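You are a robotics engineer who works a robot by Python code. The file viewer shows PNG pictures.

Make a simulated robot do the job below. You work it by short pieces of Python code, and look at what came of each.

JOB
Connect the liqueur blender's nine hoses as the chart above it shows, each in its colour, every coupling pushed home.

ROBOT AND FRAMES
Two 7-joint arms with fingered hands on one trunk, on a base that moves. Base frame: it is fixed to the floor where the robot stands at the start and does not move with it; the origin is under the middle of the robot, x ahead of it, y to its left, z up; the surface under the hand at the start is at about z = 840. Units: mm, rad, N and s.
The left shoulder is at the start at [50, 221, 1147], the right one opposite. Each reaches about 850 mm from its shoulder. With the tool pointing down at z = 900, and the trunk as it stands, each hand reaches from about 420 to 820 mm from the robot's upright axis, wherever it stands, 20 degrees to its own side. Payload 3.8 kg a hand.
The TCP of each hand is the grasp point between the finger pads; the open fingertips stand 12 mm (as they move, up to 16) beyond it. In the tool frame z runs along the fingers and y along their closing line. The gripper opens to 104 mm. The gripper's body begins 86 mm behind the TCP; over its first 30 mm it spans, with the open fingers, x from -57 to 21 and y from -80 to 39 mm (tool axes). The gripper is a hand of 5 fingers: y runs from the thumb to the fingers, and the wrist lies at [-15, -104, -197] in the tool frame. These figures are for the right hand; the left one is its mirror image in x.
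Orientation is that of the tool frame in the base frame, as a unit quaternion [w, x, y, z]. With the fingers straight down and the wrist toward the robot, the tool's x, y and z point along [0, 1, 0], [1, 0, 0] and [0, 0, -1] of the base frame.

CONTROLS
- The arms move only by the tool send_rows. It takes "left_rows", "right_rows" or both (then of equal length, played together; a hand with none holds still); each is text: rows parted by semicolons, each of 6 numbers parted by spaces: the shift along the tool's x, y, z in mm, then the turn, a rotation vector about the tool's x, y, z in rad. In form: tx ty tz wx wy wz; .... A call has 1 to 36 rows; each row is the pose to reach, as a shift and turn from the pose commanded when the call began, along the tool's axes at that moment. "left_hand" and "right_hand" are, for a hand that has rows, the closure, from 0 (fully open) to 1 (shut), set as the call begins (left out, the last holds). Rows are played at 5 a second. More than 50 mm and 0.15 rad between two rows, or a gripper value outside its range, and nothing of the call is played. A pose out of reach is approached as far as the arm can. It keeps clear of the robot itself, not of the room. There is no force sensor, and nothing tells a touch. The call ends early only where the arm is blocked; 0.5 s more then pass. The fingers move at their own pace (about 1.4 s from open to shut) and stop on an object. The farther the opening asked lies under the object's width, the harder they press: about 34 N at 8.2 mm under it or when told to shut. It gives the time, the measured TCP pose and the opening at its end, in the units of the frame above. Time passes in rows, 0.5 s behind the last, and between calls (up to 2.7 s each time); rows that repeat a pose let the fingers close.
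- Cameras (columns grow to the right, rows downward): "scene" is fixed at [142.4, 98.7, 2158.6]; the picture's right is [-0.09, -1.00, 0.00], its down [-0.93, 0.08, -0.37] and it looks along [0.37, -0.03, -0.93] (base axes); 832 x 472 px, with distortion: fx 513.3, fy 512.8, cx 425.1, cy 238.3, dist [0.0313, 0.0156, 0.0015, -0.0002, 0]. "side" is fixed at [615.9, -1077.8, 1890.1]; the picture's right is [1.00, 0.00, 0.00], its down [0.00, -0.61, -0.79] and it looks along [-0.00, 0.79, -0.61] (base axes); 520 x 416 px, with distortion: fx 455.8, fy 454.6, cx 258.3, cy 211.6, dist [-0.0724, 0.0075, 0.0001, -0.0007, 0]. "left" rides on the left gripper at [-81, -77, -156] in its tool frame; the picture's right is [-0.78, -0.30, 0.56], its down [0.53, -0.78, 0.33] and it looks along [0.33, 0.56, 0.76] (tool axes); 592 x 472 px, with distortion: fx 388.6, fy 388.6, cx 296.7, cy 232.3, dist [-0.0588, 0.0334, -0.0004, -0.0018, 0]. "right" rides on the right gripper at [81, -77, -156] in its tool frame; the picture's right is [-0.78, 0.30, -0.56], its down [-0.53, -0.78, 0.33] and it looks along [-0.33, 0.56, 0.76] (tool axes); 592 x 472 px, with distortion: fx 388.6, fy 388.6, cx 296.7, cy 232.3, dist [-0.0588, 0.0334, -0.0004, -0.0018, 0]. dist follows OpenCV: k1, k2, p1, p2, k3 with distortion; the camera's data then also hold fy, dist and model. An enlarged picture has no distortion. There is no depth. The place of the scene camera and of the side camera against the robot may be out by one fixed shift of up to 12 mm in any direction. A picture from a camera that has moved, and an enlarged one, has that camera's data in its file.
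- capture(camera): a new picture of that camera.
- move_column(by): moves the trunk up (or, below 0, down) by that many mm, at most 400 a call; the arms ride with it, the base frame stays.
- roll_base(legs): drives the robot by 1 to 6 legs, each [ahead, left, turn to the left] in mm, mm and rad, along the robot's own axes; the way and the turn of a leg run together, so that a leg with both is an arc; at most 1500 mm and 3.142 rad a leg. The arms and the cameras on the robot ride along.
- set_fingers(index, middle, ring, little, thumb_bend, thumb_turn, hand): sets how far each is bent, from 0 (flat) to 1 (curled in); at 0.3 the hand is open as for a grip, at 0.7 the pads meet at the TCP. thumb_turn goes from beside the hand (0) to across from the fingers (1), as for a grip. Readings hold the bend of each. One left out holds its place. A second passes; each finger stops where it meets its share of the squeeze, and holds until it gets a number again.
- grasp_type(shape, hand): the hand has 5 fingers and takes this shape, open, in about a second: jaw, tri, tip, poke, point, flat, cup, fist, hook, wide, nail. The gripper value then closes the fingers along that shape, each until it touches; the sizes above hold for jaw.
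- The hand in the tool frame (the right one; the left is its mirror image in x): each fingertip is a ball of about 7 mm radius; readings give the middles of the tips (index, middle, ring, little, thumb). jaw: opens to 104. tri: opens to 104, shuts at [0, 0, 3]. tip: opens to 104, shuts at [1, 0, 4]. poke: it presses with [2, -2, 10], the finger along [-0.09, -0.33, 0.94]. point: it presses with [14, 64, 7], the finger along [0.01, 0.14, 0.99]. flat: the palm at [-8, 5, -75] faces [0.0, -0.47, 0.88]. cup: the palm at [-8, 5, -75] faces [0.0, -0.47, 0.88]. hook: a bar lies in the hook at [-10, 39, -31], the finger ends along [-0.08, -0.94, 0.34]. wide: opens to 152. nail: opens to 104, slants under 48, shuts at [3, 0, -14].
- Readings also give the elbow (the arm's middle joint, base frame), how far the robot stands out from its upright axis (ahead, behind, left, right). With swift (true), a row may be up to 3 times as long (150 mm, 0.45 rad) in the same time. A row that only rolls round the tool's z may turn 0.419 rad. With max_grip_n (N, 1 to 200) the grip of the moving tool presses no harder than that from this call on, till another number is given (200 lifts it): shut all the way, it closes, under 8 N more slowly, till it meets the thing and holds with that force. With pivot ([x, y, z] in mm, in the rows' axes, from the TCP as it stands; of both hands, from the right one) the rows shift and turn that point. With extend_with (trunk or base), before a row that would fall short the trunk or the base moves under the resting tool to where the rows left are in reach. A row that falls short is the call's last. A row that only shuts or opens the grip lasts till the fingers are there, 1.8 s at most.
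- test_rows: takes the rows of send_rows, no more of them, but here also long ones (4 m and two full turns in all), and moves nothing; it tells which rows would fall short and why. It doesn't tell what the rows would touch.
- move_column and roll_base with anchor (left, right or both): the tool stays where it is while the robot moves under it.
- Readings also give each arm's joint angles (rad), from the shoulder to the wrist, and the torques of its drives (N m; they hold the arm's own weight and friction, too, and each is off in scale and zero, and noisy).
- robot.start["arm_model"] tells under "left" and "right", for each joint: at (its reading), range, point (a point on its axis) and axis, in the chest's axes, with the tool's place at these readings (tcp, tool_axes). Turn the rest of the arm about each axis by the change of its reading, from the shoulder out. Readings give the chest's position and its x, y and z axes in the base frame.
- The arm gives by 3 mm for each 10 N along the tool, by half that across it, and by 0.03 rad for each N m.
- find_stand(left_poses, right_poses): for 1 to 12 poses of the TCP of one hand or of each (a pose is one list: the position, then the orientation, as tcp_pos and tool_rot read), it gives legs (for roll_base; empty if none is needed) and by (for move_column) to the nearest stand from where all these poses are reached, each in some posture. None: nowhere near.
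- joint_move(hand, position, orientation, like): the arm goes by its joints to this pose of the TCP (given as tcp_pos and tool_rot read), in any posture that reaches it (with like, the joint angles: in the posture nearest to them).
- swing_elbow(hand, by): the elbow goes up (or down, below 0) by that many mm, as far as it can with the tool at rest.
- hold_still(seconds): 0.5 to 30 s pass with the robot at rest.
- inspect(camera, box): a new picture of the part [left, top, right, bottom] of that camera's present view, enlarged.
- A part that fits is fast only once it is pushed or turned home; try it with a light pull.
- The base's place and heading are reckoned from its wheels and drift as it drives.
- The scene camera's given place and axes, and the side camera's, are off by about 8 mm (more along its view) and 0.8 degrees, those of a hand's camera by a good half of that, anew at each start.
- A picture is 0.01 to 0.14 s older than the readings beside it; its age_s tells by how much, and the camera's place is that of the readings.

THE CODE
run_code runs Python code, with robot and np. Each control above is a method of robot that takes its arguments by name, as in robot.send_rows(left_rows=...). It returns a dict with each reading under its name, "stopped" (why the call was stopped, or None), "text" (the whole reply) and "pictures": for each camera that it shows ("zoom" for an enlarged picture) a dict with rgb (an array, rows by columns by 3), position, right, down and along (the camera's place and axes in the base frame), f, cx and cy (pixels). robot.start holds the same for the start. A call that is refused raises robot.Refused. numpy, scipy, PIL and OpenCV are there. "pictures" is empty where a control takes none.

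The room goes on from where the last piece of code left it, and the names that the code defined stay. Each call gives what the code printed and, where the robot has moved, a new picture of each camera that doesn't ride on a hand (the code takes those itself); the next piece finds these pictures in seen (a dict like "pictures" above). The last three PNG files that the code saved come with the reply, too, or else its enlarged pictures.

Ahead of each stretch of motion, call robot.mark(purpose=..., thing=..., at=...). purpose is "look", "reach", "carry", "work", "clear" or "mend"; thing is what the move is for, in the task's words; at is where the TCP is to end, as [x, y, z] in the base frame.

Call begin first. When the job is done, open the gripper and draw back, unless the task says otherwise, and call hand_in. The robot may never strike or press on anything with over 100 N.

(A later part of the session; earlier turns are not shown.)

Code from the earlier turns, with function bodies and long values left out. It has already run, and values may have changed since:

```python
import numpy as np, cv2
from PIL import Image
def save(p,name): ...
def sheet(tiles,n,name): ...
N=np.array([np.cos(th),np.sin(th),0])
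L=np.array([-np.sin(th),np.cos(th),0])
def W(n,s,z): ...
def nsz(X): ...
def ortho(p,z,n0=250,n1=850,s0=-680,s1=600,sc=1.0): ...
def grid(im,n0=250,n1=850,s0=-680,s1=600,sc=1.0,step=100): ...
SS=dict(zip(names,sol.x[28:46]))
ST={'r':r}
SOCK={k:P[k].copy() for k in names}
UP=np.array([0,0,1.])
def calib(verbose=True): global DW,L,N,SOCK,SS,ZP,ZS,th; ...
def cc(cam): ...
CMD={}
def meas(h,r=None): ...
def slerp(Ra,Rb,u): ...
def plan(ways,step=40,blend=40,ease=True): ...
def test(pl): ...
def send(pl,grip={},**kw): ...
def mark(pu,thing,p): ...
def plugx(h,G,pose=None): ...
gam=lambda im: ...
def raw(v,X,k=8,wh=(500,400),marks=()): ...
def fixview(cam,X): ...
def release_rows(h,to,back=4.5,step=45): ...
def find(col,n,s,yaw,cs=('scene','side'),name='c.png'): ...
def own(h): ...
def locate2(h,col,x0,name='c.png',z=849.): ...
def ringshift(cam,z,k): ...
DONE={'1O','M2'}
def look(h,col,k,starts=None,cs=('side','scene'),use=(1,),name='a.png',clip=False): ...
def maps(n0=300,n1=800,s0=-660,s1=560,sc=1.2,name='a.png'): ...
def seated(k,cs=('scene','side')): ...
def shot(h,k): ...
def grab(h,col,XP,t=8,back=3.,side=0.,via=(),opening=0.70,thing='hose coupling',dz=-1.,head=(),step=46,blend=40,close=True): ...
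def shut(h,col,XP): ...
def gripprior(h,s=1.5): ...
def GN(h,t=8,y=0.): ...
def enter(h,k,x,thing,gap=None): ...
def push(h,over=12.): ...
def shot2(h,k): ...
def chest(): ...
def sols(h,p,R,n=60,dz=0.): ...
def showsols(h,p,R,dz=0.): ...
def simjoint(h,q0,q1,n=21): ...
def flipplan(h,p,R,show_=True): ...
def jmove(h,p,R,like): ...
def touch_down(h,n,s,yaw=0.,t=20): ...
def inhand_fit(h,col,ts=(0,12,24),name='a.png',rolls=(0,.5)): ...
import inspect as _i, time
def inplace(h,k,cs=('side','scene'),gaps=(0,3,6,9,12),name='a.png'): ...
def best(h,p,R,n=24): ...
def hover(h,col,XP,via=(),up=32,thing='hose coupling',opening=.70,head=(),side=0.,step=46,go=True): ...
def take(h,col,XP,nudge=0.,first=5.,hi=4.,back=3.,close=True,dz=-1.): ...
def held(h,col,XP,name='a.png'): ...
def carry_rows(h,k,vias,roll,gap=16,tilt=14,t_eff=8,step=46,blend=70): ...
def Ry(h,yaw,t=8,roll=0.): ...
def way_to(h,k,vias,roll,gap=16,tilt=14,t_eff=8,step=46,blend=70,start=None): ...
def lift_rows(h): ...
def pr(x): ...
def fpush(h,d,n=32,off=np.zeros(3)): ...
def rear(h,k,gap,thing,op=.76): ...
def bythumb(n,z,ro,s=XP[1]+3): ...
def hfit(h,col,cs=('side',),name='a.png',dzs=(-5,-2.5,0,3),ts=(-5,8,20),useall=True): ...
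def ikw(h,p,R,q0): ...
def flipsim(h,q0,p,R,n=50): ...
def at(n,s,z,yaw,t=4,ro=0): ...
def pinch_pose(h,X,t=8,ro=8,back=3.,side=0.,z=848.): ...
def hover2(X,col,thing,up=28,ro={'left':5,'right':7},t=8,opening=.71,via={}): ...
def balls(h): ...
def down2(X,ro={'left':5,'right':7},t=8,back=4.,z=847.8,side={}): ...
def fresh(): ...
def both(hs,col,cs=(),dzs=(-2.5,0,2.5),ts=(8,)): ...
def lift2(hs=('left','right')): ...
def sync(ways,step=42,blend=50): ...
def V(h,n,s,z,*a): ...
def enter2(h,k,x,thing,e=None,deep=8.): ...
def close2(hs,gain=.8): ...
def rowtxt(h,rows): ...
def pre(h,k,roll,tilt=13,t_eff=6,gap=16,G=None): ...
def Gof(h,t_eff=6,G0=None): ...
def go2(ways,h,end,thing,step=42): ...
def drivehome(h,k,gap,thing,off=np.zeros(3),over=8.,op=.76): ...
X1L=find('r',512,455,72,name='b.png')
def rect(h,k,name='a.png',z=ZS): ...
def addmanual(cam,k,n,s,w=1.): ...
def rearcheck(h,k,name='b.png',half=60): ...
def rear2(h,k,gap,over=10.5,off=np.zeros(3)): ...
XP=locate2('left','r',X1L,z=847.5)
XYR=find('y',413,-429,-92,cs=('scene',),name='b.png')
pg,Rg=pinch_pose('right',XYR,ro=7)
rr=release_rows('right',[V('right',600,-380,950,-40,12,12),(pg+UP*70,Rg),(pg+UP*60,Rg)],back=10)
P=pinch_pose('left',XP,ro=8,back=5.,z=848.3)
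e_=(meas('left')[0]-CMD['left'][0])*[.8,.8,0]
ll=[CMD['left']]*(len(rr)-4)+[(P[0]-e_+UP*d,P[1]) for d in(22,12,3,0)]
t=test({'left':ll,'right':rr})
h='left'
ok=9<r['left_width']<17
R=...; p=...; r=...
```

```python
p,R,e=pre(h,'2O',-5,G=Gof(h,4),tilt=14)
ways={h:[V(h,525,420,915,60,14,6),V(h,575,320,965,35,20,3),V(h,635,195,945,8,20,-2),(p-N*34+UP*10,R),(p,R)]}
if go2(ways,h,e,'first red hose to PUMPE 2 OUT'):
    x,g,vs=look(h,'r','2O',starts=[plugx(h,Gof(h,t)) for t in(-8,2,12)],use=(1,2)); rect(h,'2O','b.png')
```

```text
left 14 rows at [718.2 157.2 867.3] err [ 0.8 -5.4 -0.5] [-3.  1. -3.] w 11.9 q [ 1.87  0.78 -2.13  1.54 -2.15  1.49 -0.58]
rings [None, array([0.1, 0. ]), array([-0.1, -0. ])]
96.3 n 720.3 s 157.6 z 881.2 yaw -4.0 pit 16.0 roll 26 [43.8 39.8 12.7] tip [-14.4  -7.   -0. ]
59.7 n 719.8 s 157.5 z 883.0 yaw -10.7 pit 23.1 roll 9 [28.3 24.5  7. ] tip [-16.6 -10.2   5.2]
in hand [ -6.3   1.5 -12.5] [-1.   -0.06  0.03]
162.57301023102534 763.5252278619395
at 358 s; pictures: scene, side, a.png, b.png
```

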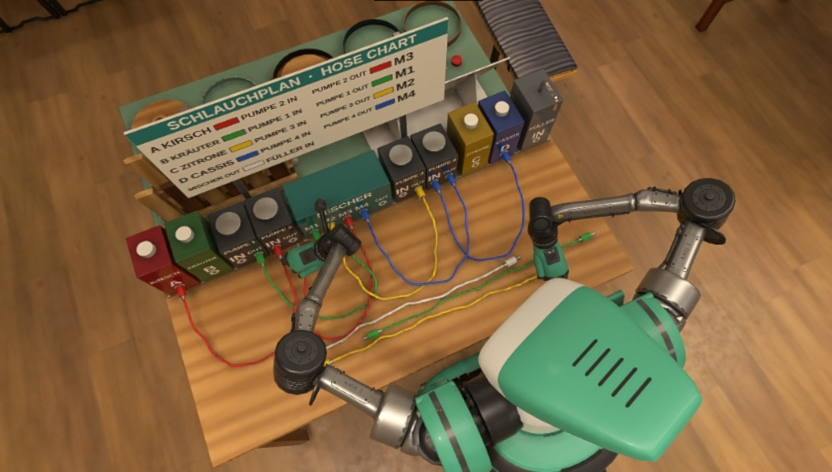

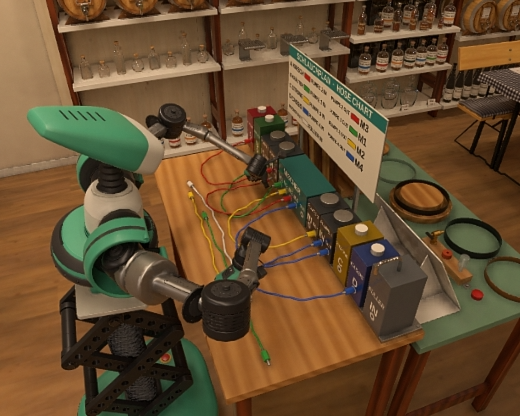

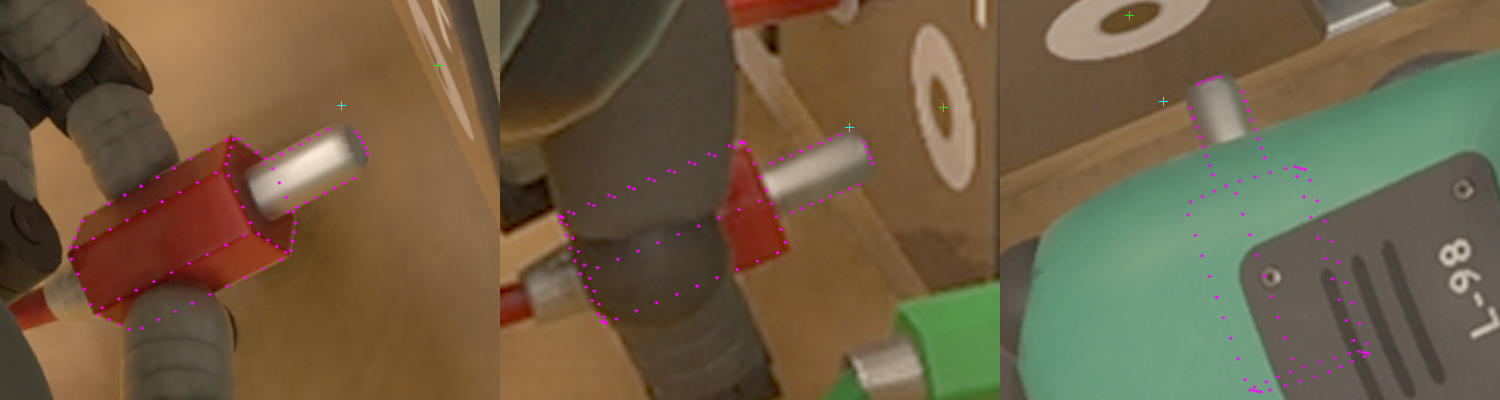

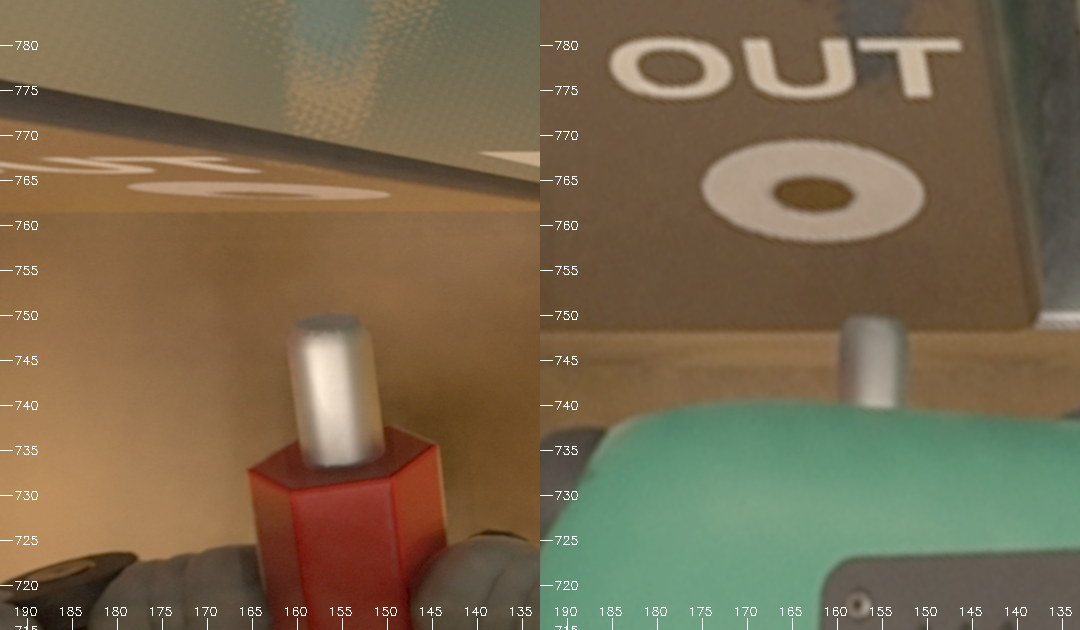

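```python
r=enter2('left','2O',x,'red hose into PUMPE 2 OUT',deep=7.5)
x,g=inplace('left','2O',gaps=(6,9,12,15))
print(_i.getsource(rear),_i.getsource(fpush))
```

```text
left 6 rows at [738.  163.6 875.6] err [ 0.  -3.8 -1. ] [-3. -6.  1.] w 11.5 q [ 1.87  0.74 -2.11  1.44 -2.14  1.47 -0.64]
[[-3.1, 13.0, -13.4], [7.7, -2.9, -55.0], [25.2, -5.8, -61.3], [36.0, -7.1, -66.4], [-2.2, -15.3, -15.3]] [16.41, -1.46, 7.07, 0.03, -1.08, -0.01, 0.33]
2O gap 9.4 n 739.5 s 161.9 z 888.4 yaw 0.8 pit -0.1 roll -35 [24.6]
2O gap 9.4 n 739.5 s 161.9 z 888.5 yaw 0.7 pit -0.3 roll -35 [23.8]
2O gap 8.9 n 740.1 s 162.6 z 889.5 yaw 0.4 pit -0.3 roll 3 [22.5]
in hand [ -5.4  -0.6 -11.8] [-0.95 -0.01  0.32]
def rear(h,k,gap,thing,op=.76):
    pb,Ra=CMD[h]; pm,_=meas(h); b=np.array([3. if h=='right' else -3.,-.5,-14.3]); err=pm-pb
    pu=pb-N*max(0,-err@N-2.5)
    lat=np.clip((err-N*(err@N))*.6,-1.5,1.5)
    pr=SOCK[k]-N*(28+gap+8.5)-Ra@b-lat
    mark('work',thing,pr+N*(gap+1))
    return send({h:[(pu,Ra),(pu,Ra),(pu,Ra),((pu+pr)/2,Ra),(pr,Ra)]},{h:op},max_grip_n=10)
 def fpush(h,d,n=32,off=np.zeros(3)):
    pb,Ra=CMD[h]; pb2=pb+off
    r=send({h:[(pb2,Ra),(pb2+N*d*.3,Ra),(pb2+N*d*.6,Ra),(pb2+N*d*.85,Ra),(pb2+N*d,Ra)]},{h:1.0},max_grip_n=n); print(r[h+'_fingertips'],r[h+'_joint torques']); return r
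at 360 s; pictures: scene, side, a.png
```

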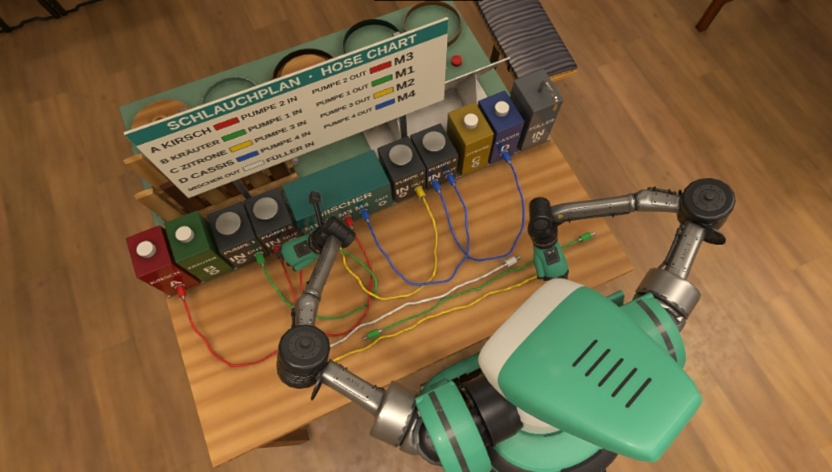

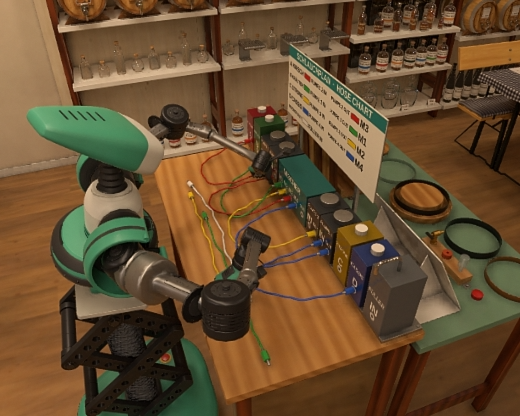

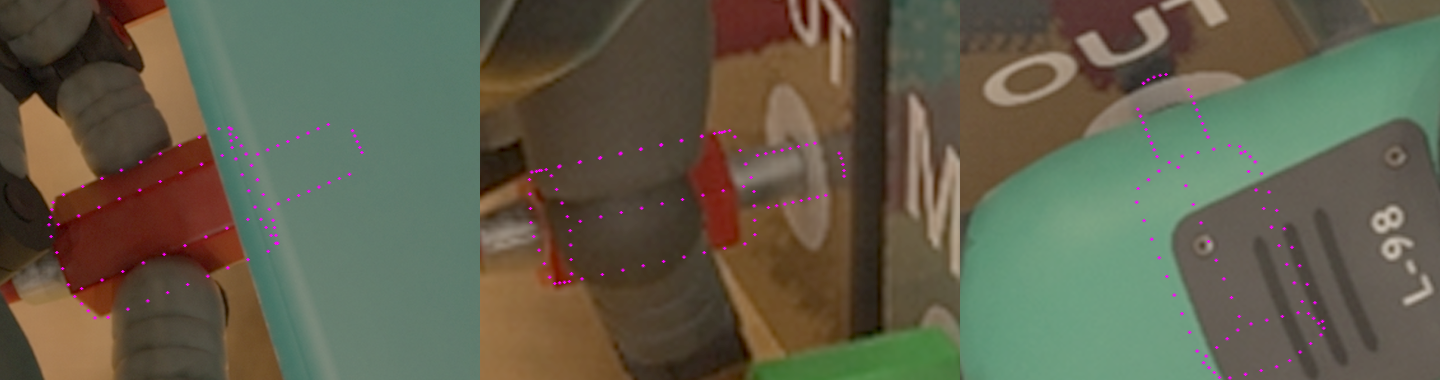

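```python
p,R=meas('left'); print(nsz(p+R@np.array([-81,-77,-156.])).round(1), nsz(R[:,2]).round(2), nsz(R[:,1]).round(2), nsz(R[:,0]).round(2))
print(nsz(CMD['left'][0]).round(1), nsz(p).round(1))
c=robot.capture(camera='left')['pictures']['left']['rgb']
a=raw(fixview('side',W(740,140,980)),W(740,140,980),k=4,wh=(600,472))
b=raw(fixview('scene',W(740,140,980)),W(740,140,980),k=4,wh=(600,472))
Image.fromarray(np.hstack([c,a,b])).save('a.png')
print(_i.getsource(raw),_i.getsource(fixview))
```

```text
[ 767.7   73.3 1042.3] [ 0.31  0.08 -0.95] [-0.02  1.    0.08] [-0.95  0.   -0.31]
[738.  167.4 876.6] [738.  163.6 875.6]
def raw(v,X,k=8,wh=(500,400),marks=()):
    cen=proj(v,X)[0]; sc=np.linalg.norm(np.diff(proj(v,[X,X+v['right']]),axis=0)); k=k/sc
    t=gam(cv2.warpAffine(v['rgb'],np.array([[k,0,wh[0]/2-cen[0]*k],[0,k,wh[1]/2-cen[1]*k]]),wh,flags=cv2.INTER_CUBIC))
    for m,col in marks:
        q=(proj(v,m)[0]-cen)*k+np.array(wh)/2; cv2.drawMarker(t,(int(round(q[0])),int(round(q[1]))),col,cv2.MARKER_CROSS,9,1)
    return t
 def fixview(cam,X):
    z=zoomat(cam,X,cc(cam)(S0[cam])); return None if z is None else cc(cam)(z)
at 360 s; pictures: a.png
```

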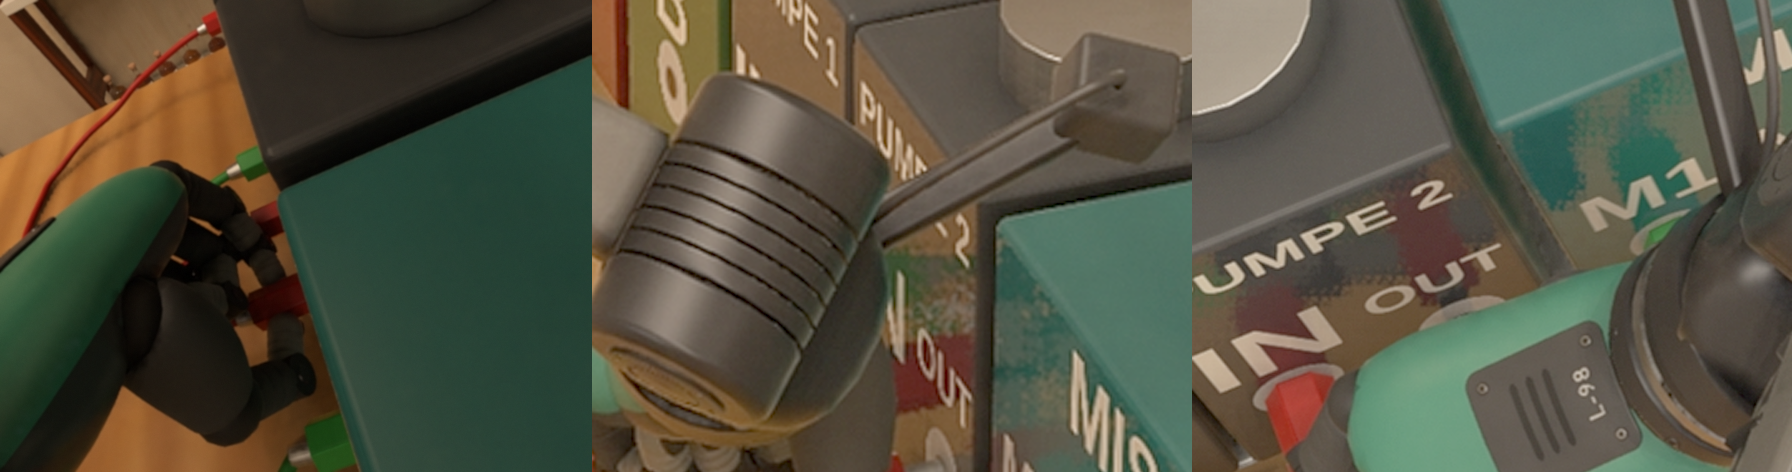

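```python
z=robot.inspect(camera='left',box=[140,130,340,330])['pictures']['zoom']['rgb']
z=cv2.resize(gam(z),(700,700))
a=raw(fixview('side',W(740,195,895)),W(740,195,895),k=7,wh=(560,700))
b=raw(fixview('scene',W(740,195,895)),W(740,195,895),k=7,wh=(560,700))
Image.fromarray(np.hstack([z,a,b])).save('a.png')
```

```text
at 360 s; pictures: a.png
```

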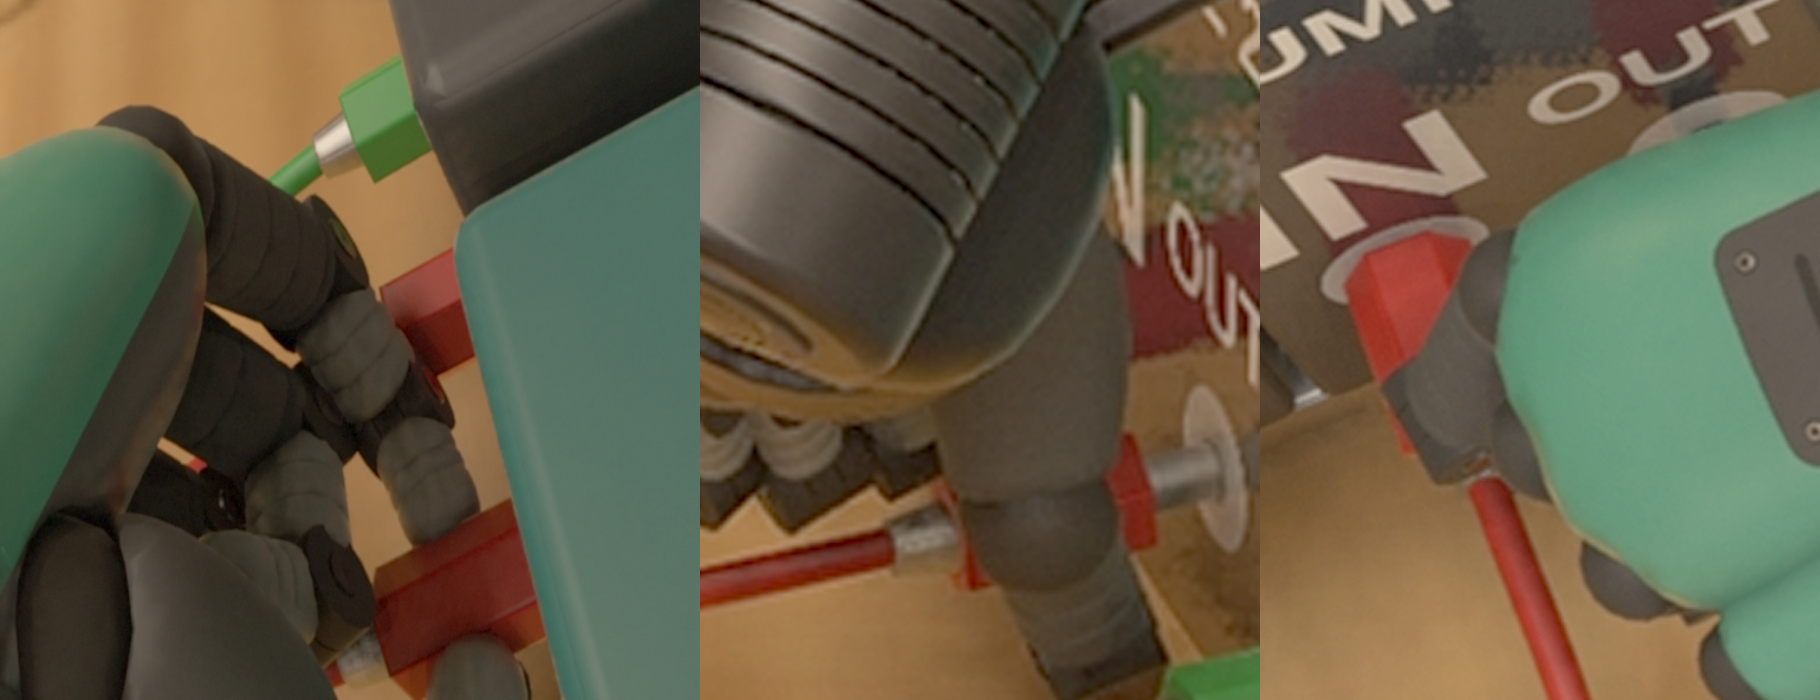

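```python
zz=cc('left')(robot.inspect(camera='left',box=[140,130,340,330])['pictures']['zoom'])
Hh,Ww=zz['rgb'].shape[:2]
p,R=meas('left')
def rayp(v,u,w):
    d=np.array(v['along'])+np.array(v['right'])*(u-v['cx'])/v['f']+np.array(v['down'])*(w-v['cy'])/v['f']; return np.array(v['position']),d/np.linalg.norm(d)
for nm,(u,w),xt in [('tip',(437,505),-3),('DIP cap',(428,392),-12),('PIP cap',(343,248),-14),('MCP',(140,130),-8)]:
    o,d=rayp(zz,u*Ww/700,w*Hh/700); ot=R.T@(o-p); dt=R.T@d; t=(xt-ot[0])/dt[0]; q=ot+t*dt
    print(nm,q.round(1),nsz(p+R@q).round(1))
print(SS['2I'],SS['2O'],ZS)
print([k for k in ST['r'] if 'left' in k], ST['r'].get('left_elbow'))
```

```text
tip [ -3.   14.9 -11.5] [736.9 177.4 888.7]
DIP cap [-12.   24.6 -20.9] [742.3 186.3 901.2]
PIP cap [-14.   39.3 -39.1] [738.2 199.4 920.2]
MCP [ -8.   43.8 -72.9] [721.8 201.1 950.7]
208.79857468882736 162.57301023102534 889.4982537580299
['left_tcp_pos', 'left_tool_rot', 'left_width', 'left_shape', 'left_bend', 'left_fingertips', 'left_joint angles', 'left_joint torques', 'left_elbow', "left joints allow a turn about the tool's z of", 'trunk travel left (down, up)'] [305.6, 322.9, 1175.0]
at 360 s; pictures: 1223_zoom.png
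```

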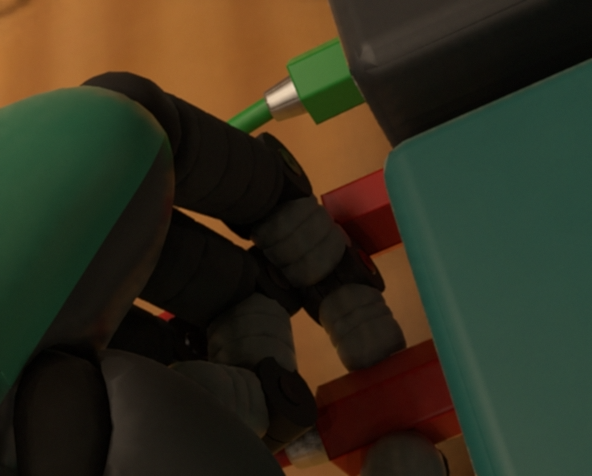

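```python
x,g=drivehome('left','2O',11,'red hose into PUMPE 2 OUT',off=-L*3.3-UP*.5,op=.79)
rearcheck('left','2O')
```

```text
left 5 rows at [752.3 162.  875.2] err [-4.7 -2.2 -0.9] [-0. -0.  5.] w 9.8 q [ 1.84  0.69 -2.09  1.35 -2.12  1.46 -0.67]
[[-2.5, 11.6, -14.5], [7.7, -2.3, -59.3], [24.5, -3.7, -65.0], [37.0, -6.7, -70.1], [0.1, -12.1, -15.9]] [17.98, -3.4, 8.51, -1.48, -2.34, -1.87, 0.47]
advance 14.2
left 5 rows at [729.2 163.  875.5] err [ 0.6 -2.6 -0.1] [-0. -2.  1.] w 22.5 q [ 1.87  0.77 -2.11  1.49 -2.15  1.49 -0.61]
2O gap 0.4 n 748.6 s 163.7 z 889.5 yaw 0.0 pit 0.2 roll 28 [40.2]
2O gap 0.4 n 748.6 s 163.6 z 889.6 yaw 0.1 pit 0.2 roll -32 [39.]
2O gap 0.4 n 748.6 s 163.6 z 889.5 yaw 0.1 pit 0.3 roll 28 [38.8]
in hand [-22.8   1.5  -7.2] [-0.95 -0.02  0.31]
at 362 s; pictures: scene, side, a.png, b.png
```

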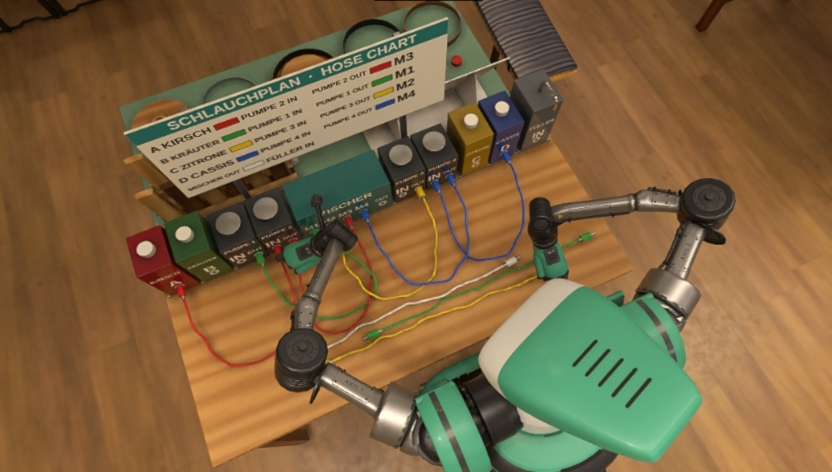

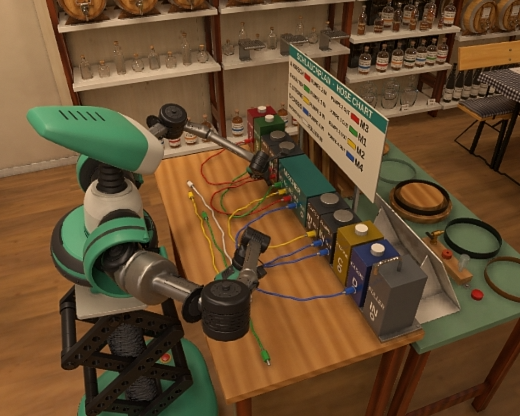

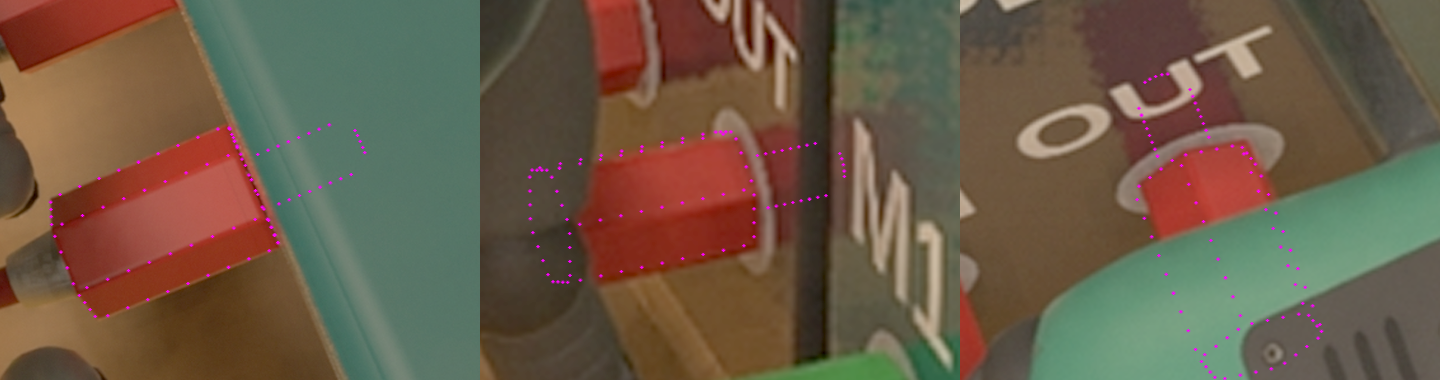

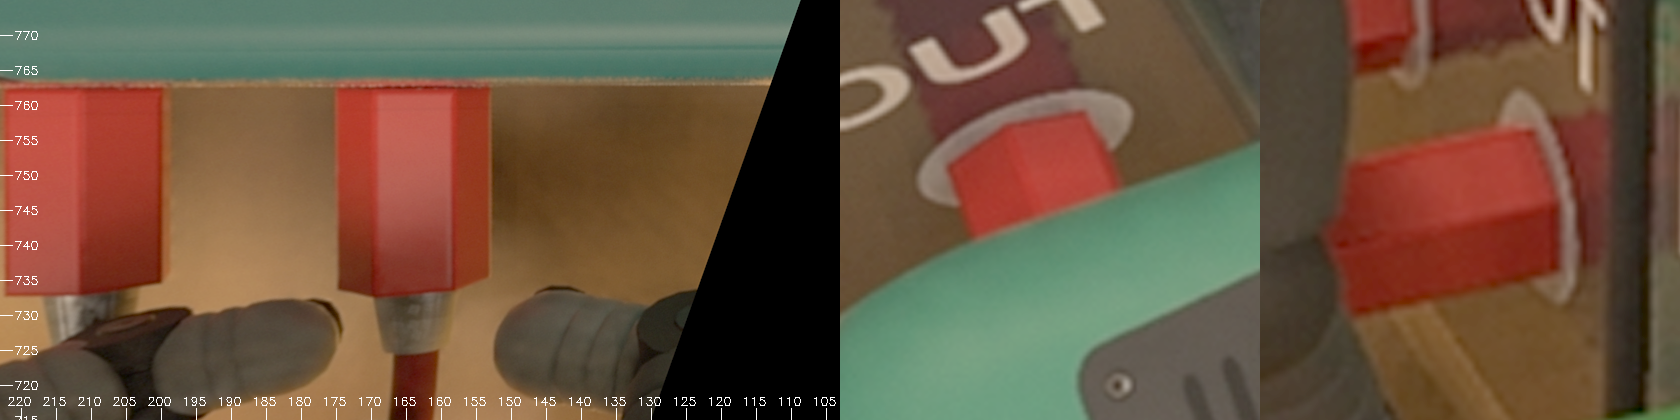

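```python
DONE.add('2O')
print(XYR)
maps(n0=250)
```

```text
[ 410.287 -424.89   848.801   -1.641   -0.012    0.   ]
at 362 s; pictures: a.png
```

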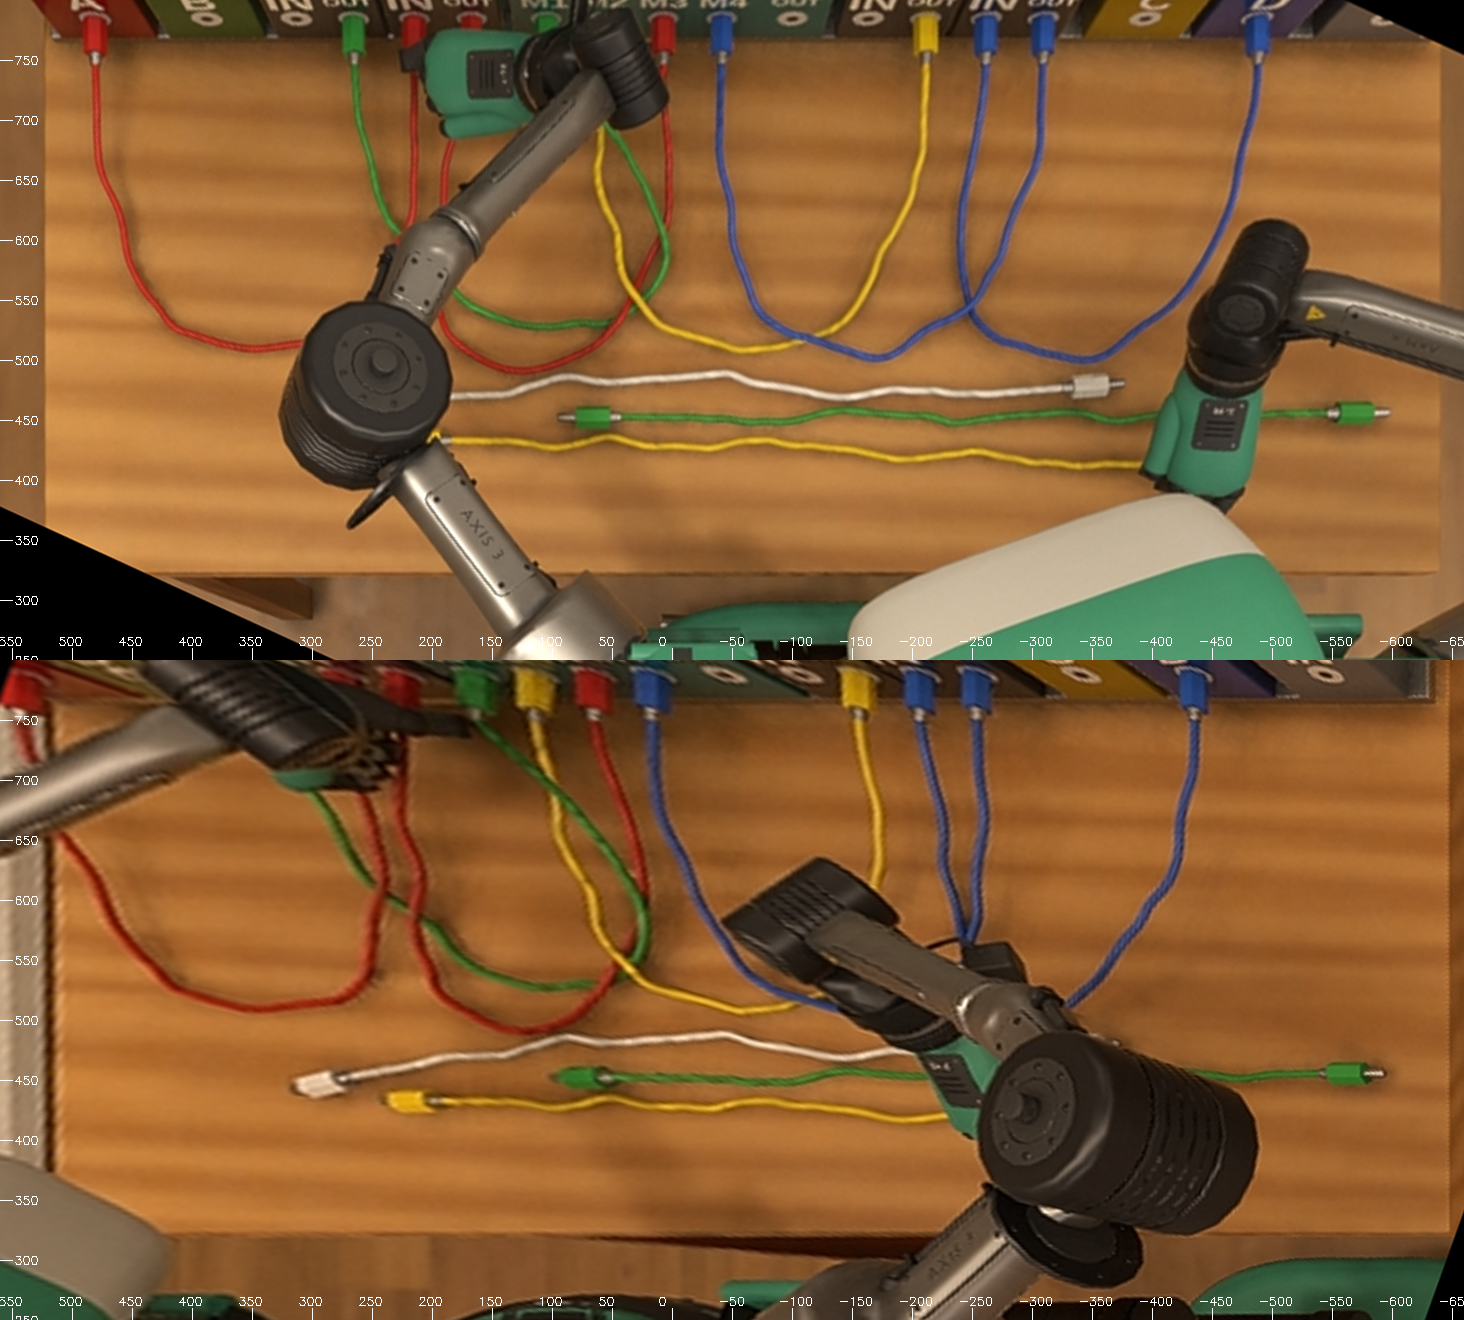

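```python
XYL=find('y',435,212,90,cs=('side',))
pb,Ra=CMD['left']
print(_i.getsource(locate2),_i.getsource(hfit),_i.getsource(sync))
```

```text
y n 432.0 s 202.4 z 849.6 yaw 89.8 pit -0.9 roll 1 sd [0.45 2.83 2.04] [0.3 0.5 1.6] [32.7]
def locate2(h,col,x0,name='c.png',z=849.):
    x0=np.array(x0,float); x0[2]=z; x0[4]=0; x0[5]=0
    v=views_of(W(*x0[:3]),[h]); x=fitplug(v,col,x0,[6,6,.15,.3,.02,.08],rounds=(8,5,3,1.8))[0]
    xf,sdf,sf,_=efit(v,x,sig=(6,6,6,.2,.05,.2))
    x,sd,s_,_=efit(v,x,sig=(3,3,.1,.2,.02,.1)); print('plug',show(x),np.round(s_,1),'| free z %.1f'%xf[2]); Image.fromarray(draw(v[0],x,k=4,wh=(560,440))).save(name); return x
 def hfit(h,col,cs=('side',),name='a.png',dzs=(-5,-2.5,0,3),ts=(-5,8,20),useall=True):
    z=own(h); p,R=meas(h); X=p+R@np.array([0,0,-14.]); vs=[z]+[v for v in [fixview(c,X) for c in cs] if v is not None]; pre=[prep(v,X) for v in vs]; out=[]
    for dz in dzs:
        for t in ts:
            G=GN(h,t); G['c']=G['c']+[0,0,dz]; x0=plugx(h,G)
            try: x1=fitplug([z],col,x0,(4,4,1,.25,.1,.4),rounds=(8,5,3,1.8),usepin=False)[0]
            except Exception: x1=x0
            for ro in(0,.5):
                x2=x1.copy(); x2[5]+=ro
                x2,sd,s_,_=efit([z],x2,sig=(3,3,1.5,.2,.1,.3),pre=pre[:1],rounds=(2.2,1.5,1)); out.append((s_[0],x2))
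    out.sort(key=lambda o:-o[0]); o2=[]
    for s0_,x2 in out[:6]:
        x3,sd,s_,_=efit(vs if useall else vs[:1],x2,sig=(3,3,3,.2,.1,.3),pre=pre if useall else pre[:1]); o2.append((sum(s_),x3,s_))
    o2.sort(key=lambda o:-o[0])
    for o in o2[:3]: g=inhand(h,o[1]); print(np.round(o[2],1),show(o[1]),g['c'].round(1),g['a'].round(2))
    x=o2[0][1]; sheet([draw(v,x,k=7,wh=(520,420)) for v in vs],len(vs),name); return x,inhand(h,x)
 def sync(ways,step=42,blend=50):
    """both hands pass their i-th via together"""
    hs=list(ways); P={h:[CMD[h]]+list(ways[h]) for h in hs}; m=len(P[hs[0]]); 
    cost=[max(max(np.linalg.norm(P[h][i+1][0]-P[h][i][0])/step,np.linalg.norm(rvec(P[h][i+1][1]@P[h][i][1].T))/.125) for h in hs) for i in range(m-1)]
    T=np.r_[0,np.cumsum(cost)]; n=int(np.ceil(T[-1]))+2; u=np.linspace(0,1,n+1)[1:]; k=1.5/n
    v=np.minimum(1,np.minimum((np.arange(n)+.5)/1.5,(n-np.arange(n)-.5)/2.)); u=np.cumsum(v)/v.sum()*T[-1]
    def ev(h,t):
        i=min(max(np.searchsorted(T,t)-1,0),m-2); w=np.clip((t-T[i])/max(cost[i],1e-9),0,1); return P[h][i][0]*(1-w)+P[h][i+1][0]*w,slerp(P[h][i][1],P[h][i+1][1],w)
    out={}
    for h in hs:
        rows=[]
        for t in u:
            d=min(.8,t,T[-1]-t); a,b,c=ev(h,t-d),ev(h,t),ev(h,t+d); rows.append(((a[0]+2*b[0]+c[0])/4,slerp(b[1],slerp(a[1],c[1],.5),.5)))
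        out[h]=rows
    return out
at 362 s; pictures: c.png
```

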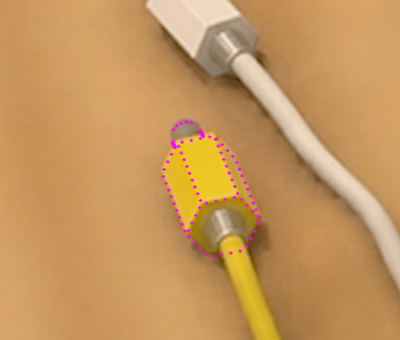

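```python
XYL[1]=206
pb,Ra=CMD['left']
PL=pinch_pose('left',XYL,t=8,ro=5); PR=pinch_pose('right',XYR,t=8,ro=7)
wl=[(pb-Ra[:,2]*18-N*2,Ra),(pb-Ra[:,2]*45-N*8,Ra),V('left',600,200,945,42,10,2),(PL[0]+UP*55,PL[1]),(PL[0]+UP*28,PL[1])]
pl=plan({'left':wl},step=44,blend=22)
n_=len(pl['left']); pr0=CMD['right']
pl['right']=[pr0]*(n_-4)+[(pr0[0]+(PR[0]+UP*28-pr0[0])*u,slerp(pr0[1],PR[1],u)) for u in(.2,.55,.85,1)]
print(n_,nsz(pr0[0]).round(0),test({h:pl[h]+[P_] for h,P_ in(('left',PL),('right',PR))})[:300])
for p_,_ in pl['left']: print(nsz(p_).round(0))
```

```text
15 [ 411. -421.  894.] every row is in reach
left fingertips at the last pose, as now bent (base frame): [[317.0, 334.0, 845.0], [342.0, 326.0, 879.0], [351.0, 310.0, 887.0], [355.0, 299.0, 891.0], [353.0, 346.0, 849.0]]
right fingertips at the last pose, as now bent (base frame): [[510.0, -259.0, 844.0], [528.0, -238.0, 
[720. 164. 895.]
[697. 165. 921.]
[679. 172. 925.]
[660. 179. 930.]
[641. 185. 935.]
[623. 192. 939.]
[604. 198. 943.]
[580. 200. 938.]
[554. 201. 929.]
[529. 201. 921.]
[503. 201. 912.]
[478. 202. 903.]
[452. 202. 894.]
[435. 202. 878.]
[434. 202. 861.]
at 362 s; pictures: scene, side
```

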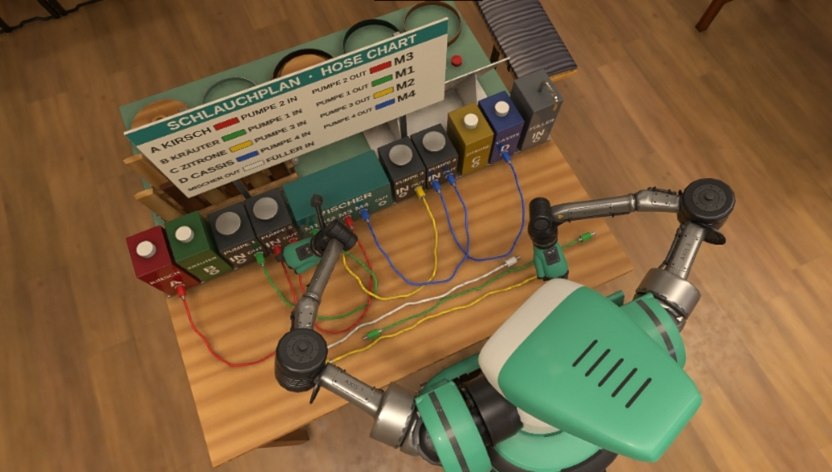

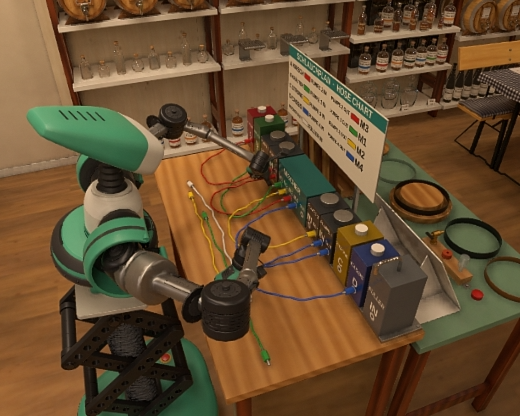

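```python
mark('reach','yellow hose, both couplings',PL[0])
r=send(pl,{'left':.74},max_grip_n=200)
XX={'left':locate2('left','y',XYL,name='a.png',z=847.5),'right':locate2('right','y',XYR,name='b.png',z=847.5)}
zl=cc('left')(robot.capture(camera='left')['pictures']['left'])
Image.fromarray(grid(gam(ortho(zl,843,380,520,130,330,5.)),380,520,130,330,5.,10)).save('c.png')
```

```text
left 15 rows at [435.5 200.3 860.2] err [ 1.2 -2.1 -0.9] [ 3. -2.  4.] w 27.5 q [ 1.91  1.42 -2.05  1.99 -1.46  1.84  0.62]
right 15 rows at [ 410.3 -422.9  861. ] err [-0.9 -1.4 -0.6] [ 1. -1.  1.] w 30.7 q [ 1.98  1.01 -2.14  2.21 -1.21  1.52  1.2 ]
plug n 433.1 s 206.5 z 847.5 yaw 89.3 pit -0.3 roll -0 [32.5] | free z 844.7
plug n 409.5 s -426.5 z 847.5 yaw -91.9 pit 0.4 roll 2 [36.5] | free z 844.8
at 366 s; pictures: scene, side, a.png, b.png, c.png
```

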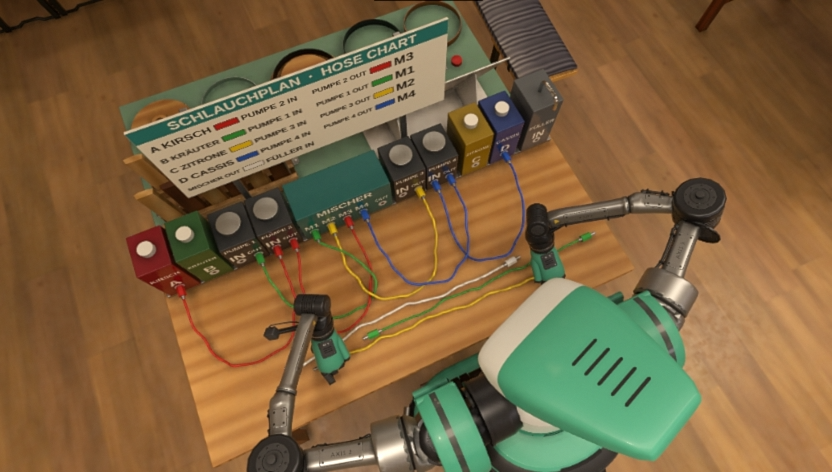

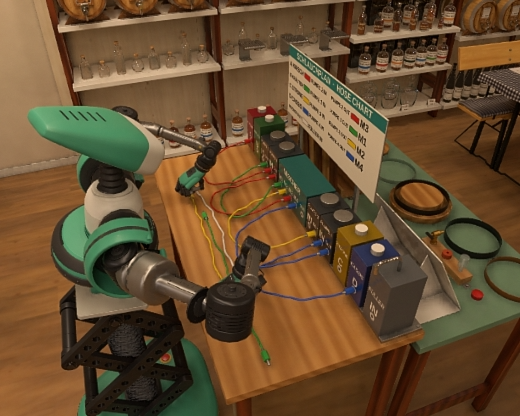

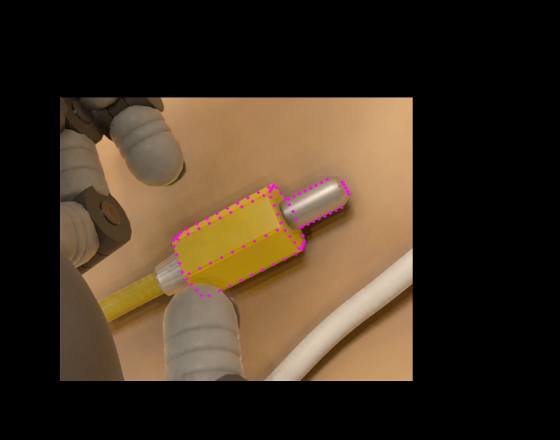

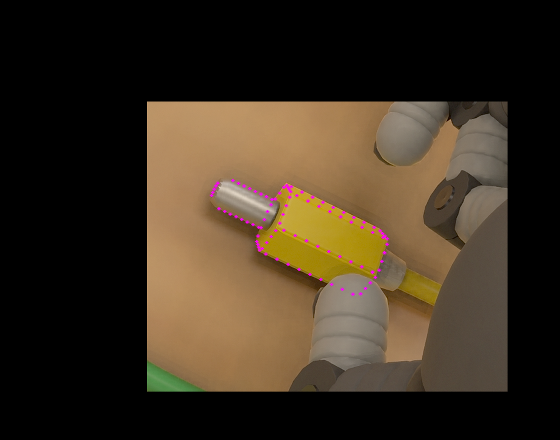

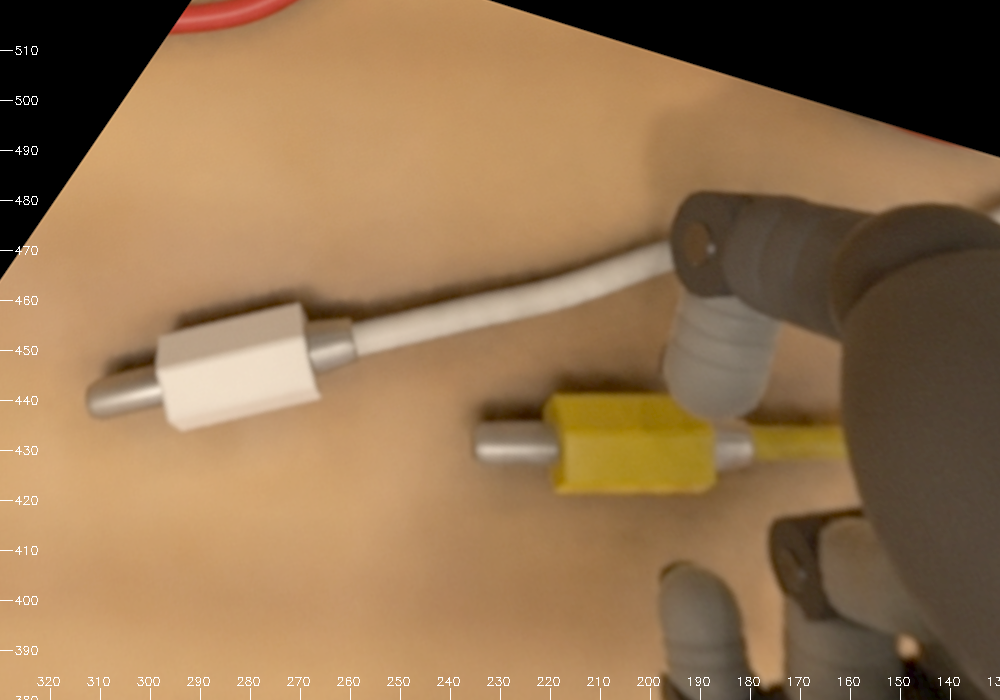

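```python
p,R=meas('left'); o=np.array(zl['position'])
print(ST['r']['left_fingertips'])
for xt in(-9,-11,-13):
    d=W(471,191,843)-o; ot=R.T@(o-p); dt=R.T@d; t=(xt-ot[0])/dt[0]; q=ot+t*dt; print(xt,q.round(1),nsz(p+R@q).round(1))
q=np.array([-2,-45.,-19.]);ft=np.array(ST['r']['left_fingertips'])+[0,2.4,0]
for ro in(5,8,10):
    P_=pinch_pose('left',XX['left'],t=8,ro=ro,back=4,z=847.8)
    print(ro,[nsz(P_[0]+P_[1]@v).round(1) for v in(ft[0],ft[4],q)])
```

```text
[[-2.0, 21.3, -14.1], [7.7, -4.7, -47.4], [24.9, -7.7, -56.1], [36.1, -7.8, -61.9], [-2.2, -21.8, -14.9]]
-9 [ -9.  -42.8 -17.9] [476.4 206.7 882.9]
-11 [-11.  -43.7 -21.3] [476.9 208.2 886.7]
-13 [-13.  -44.5 -24.8] [477.5 209.7 890.4]
5 [array([410.5, 202.3, 845. ]), array([453.4, 201.8, 849.6]), array([478.5, 200.8, 855.9])]
8 [array([410.7, 202.3, 843.9]), array([453.2, 201.8, 850.7]), array([478. , 200.8, 858.2])]
10 [array([410.8, 202.3, 843.1]), array([453.1, 201.8, 851.4]), array([477.6, 200.8, 859.8])]
at 366 s; pictures: none, as the robot has not moved
```

```python
mark('reach','yellow hose, both couplings',pinch_pose('left',XX['left'])[0])
down2(XX,ro={'left':6,'right':7},back=4.5)
Image.fromarray(np.hstack([gam(own(h)['rgb']) for h in('left','right')])).save('a.png')
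```

```text
left 3 rows at [434.6 200.8 834.4] err [-0.4 -1.7  1.4] [ 1. -5.  2.] w 28.0 q [ 1.85  1.4  -2.07  1.97 -1.5   1.76  0.61]
right 3 rows at [ 408.7 -422.9  835.1] err [-2.1 -2.   1.7] [ 2. -2. -2.] w 30.8 q [ 1.92  0.98 -2.16  2.18 -1.26  1.48  1.18]
left off [-1.  -0.7  1.4] balls [410.1 201.6 847.9] [452.2 200.7 851.5]
right off [-1.7 -1.3  1.7] balls [ 385.3 -421.7  847.7] [ 429.1 -423.5  853. ]
at 367 s; pictures: scene, side, a.png
```

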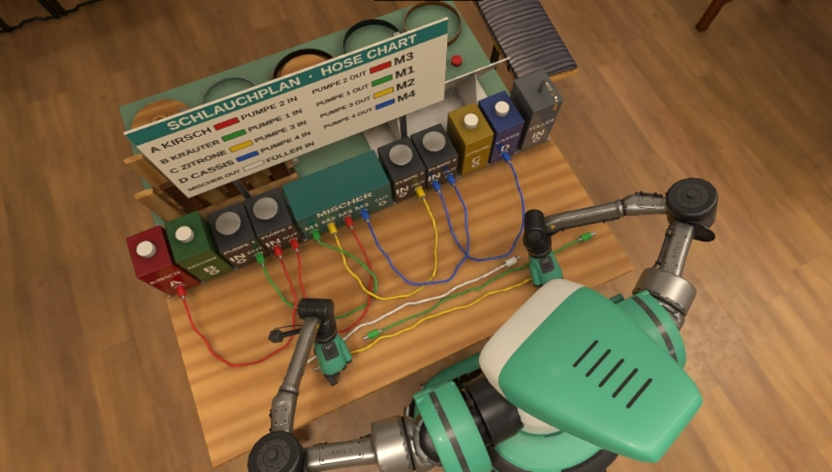

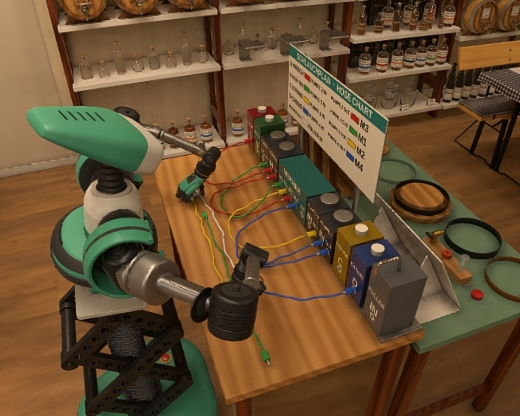

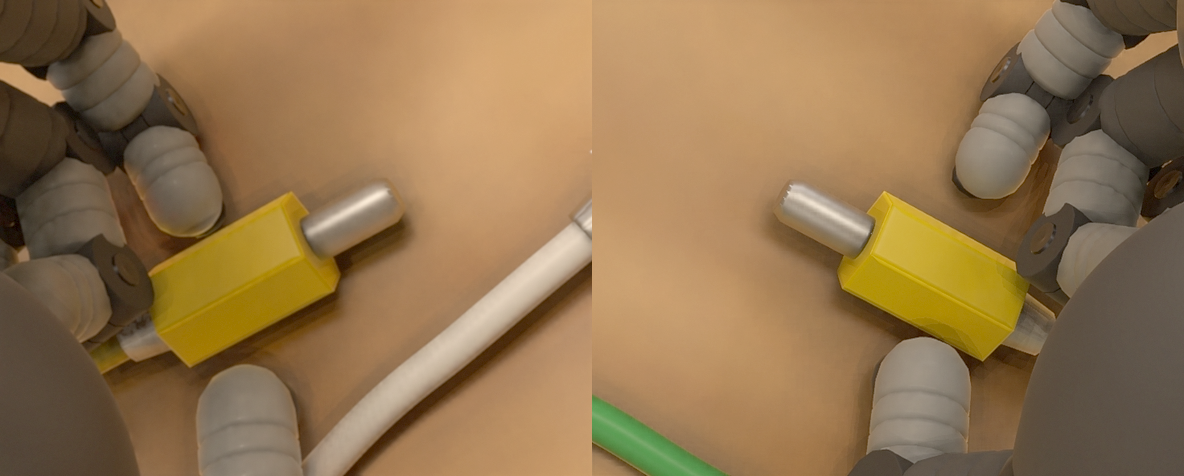

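```python
hs=('left','right')
r=close2(hs)
if all(10.5<r[h+'_width']<15.5 for h in hs):
    mark('carry','yellow hose',CMD['left'][0]+UP*18)
    send(lift2(hs)); HX=both(hs,'y')
else:
    Image.fromarray(np.hstack([gam(own(h)['rgb']) for h in hs])).save('c.png')
```

```text
left 4 rows at [435.7 198.7 832.9] err [-0.1 -4.3  1. ] [ 1. -2.  2.] w 18.9 q [ 1.85  1.4  -2.07  1.97 -1.5   1.76  0.61]
right 4 rows at [ 410.  -421.7  833.9] err [-2.1 -1.8  1.4] [ 0. -0. -2.] w 16.8 q [ 1.91  0.97 -2.16  2.17 -1.26  1.48  1.18]
left 1 rows at [435.8 198.8 833.2] err [-0.1 -4.2  1.3] [ 1. -2.  2.] w 15.8 q [ 1.85  1.4  -2.07  1.97 -1.5   1.76  0.61]
right 1 rows at [ 410.4 -421.5  833.8] err [-1.7 -1.7  1.3] [ 0. -0. -2.] w 14.4 q [ 1.91  0.97 -2.16  2.17 -1.26  1.48  1.18]
left off [ 0.2 -2.6  0.2] balls [417.6 200.5 846.2] [447.2 199.7 849.3]
right off [0.  0.1 0.4] balls [ 396.  -422.2  846.9] [ 423.1 -422.4  851.2]
at 369 s; pictures: scene, side, c.png
```

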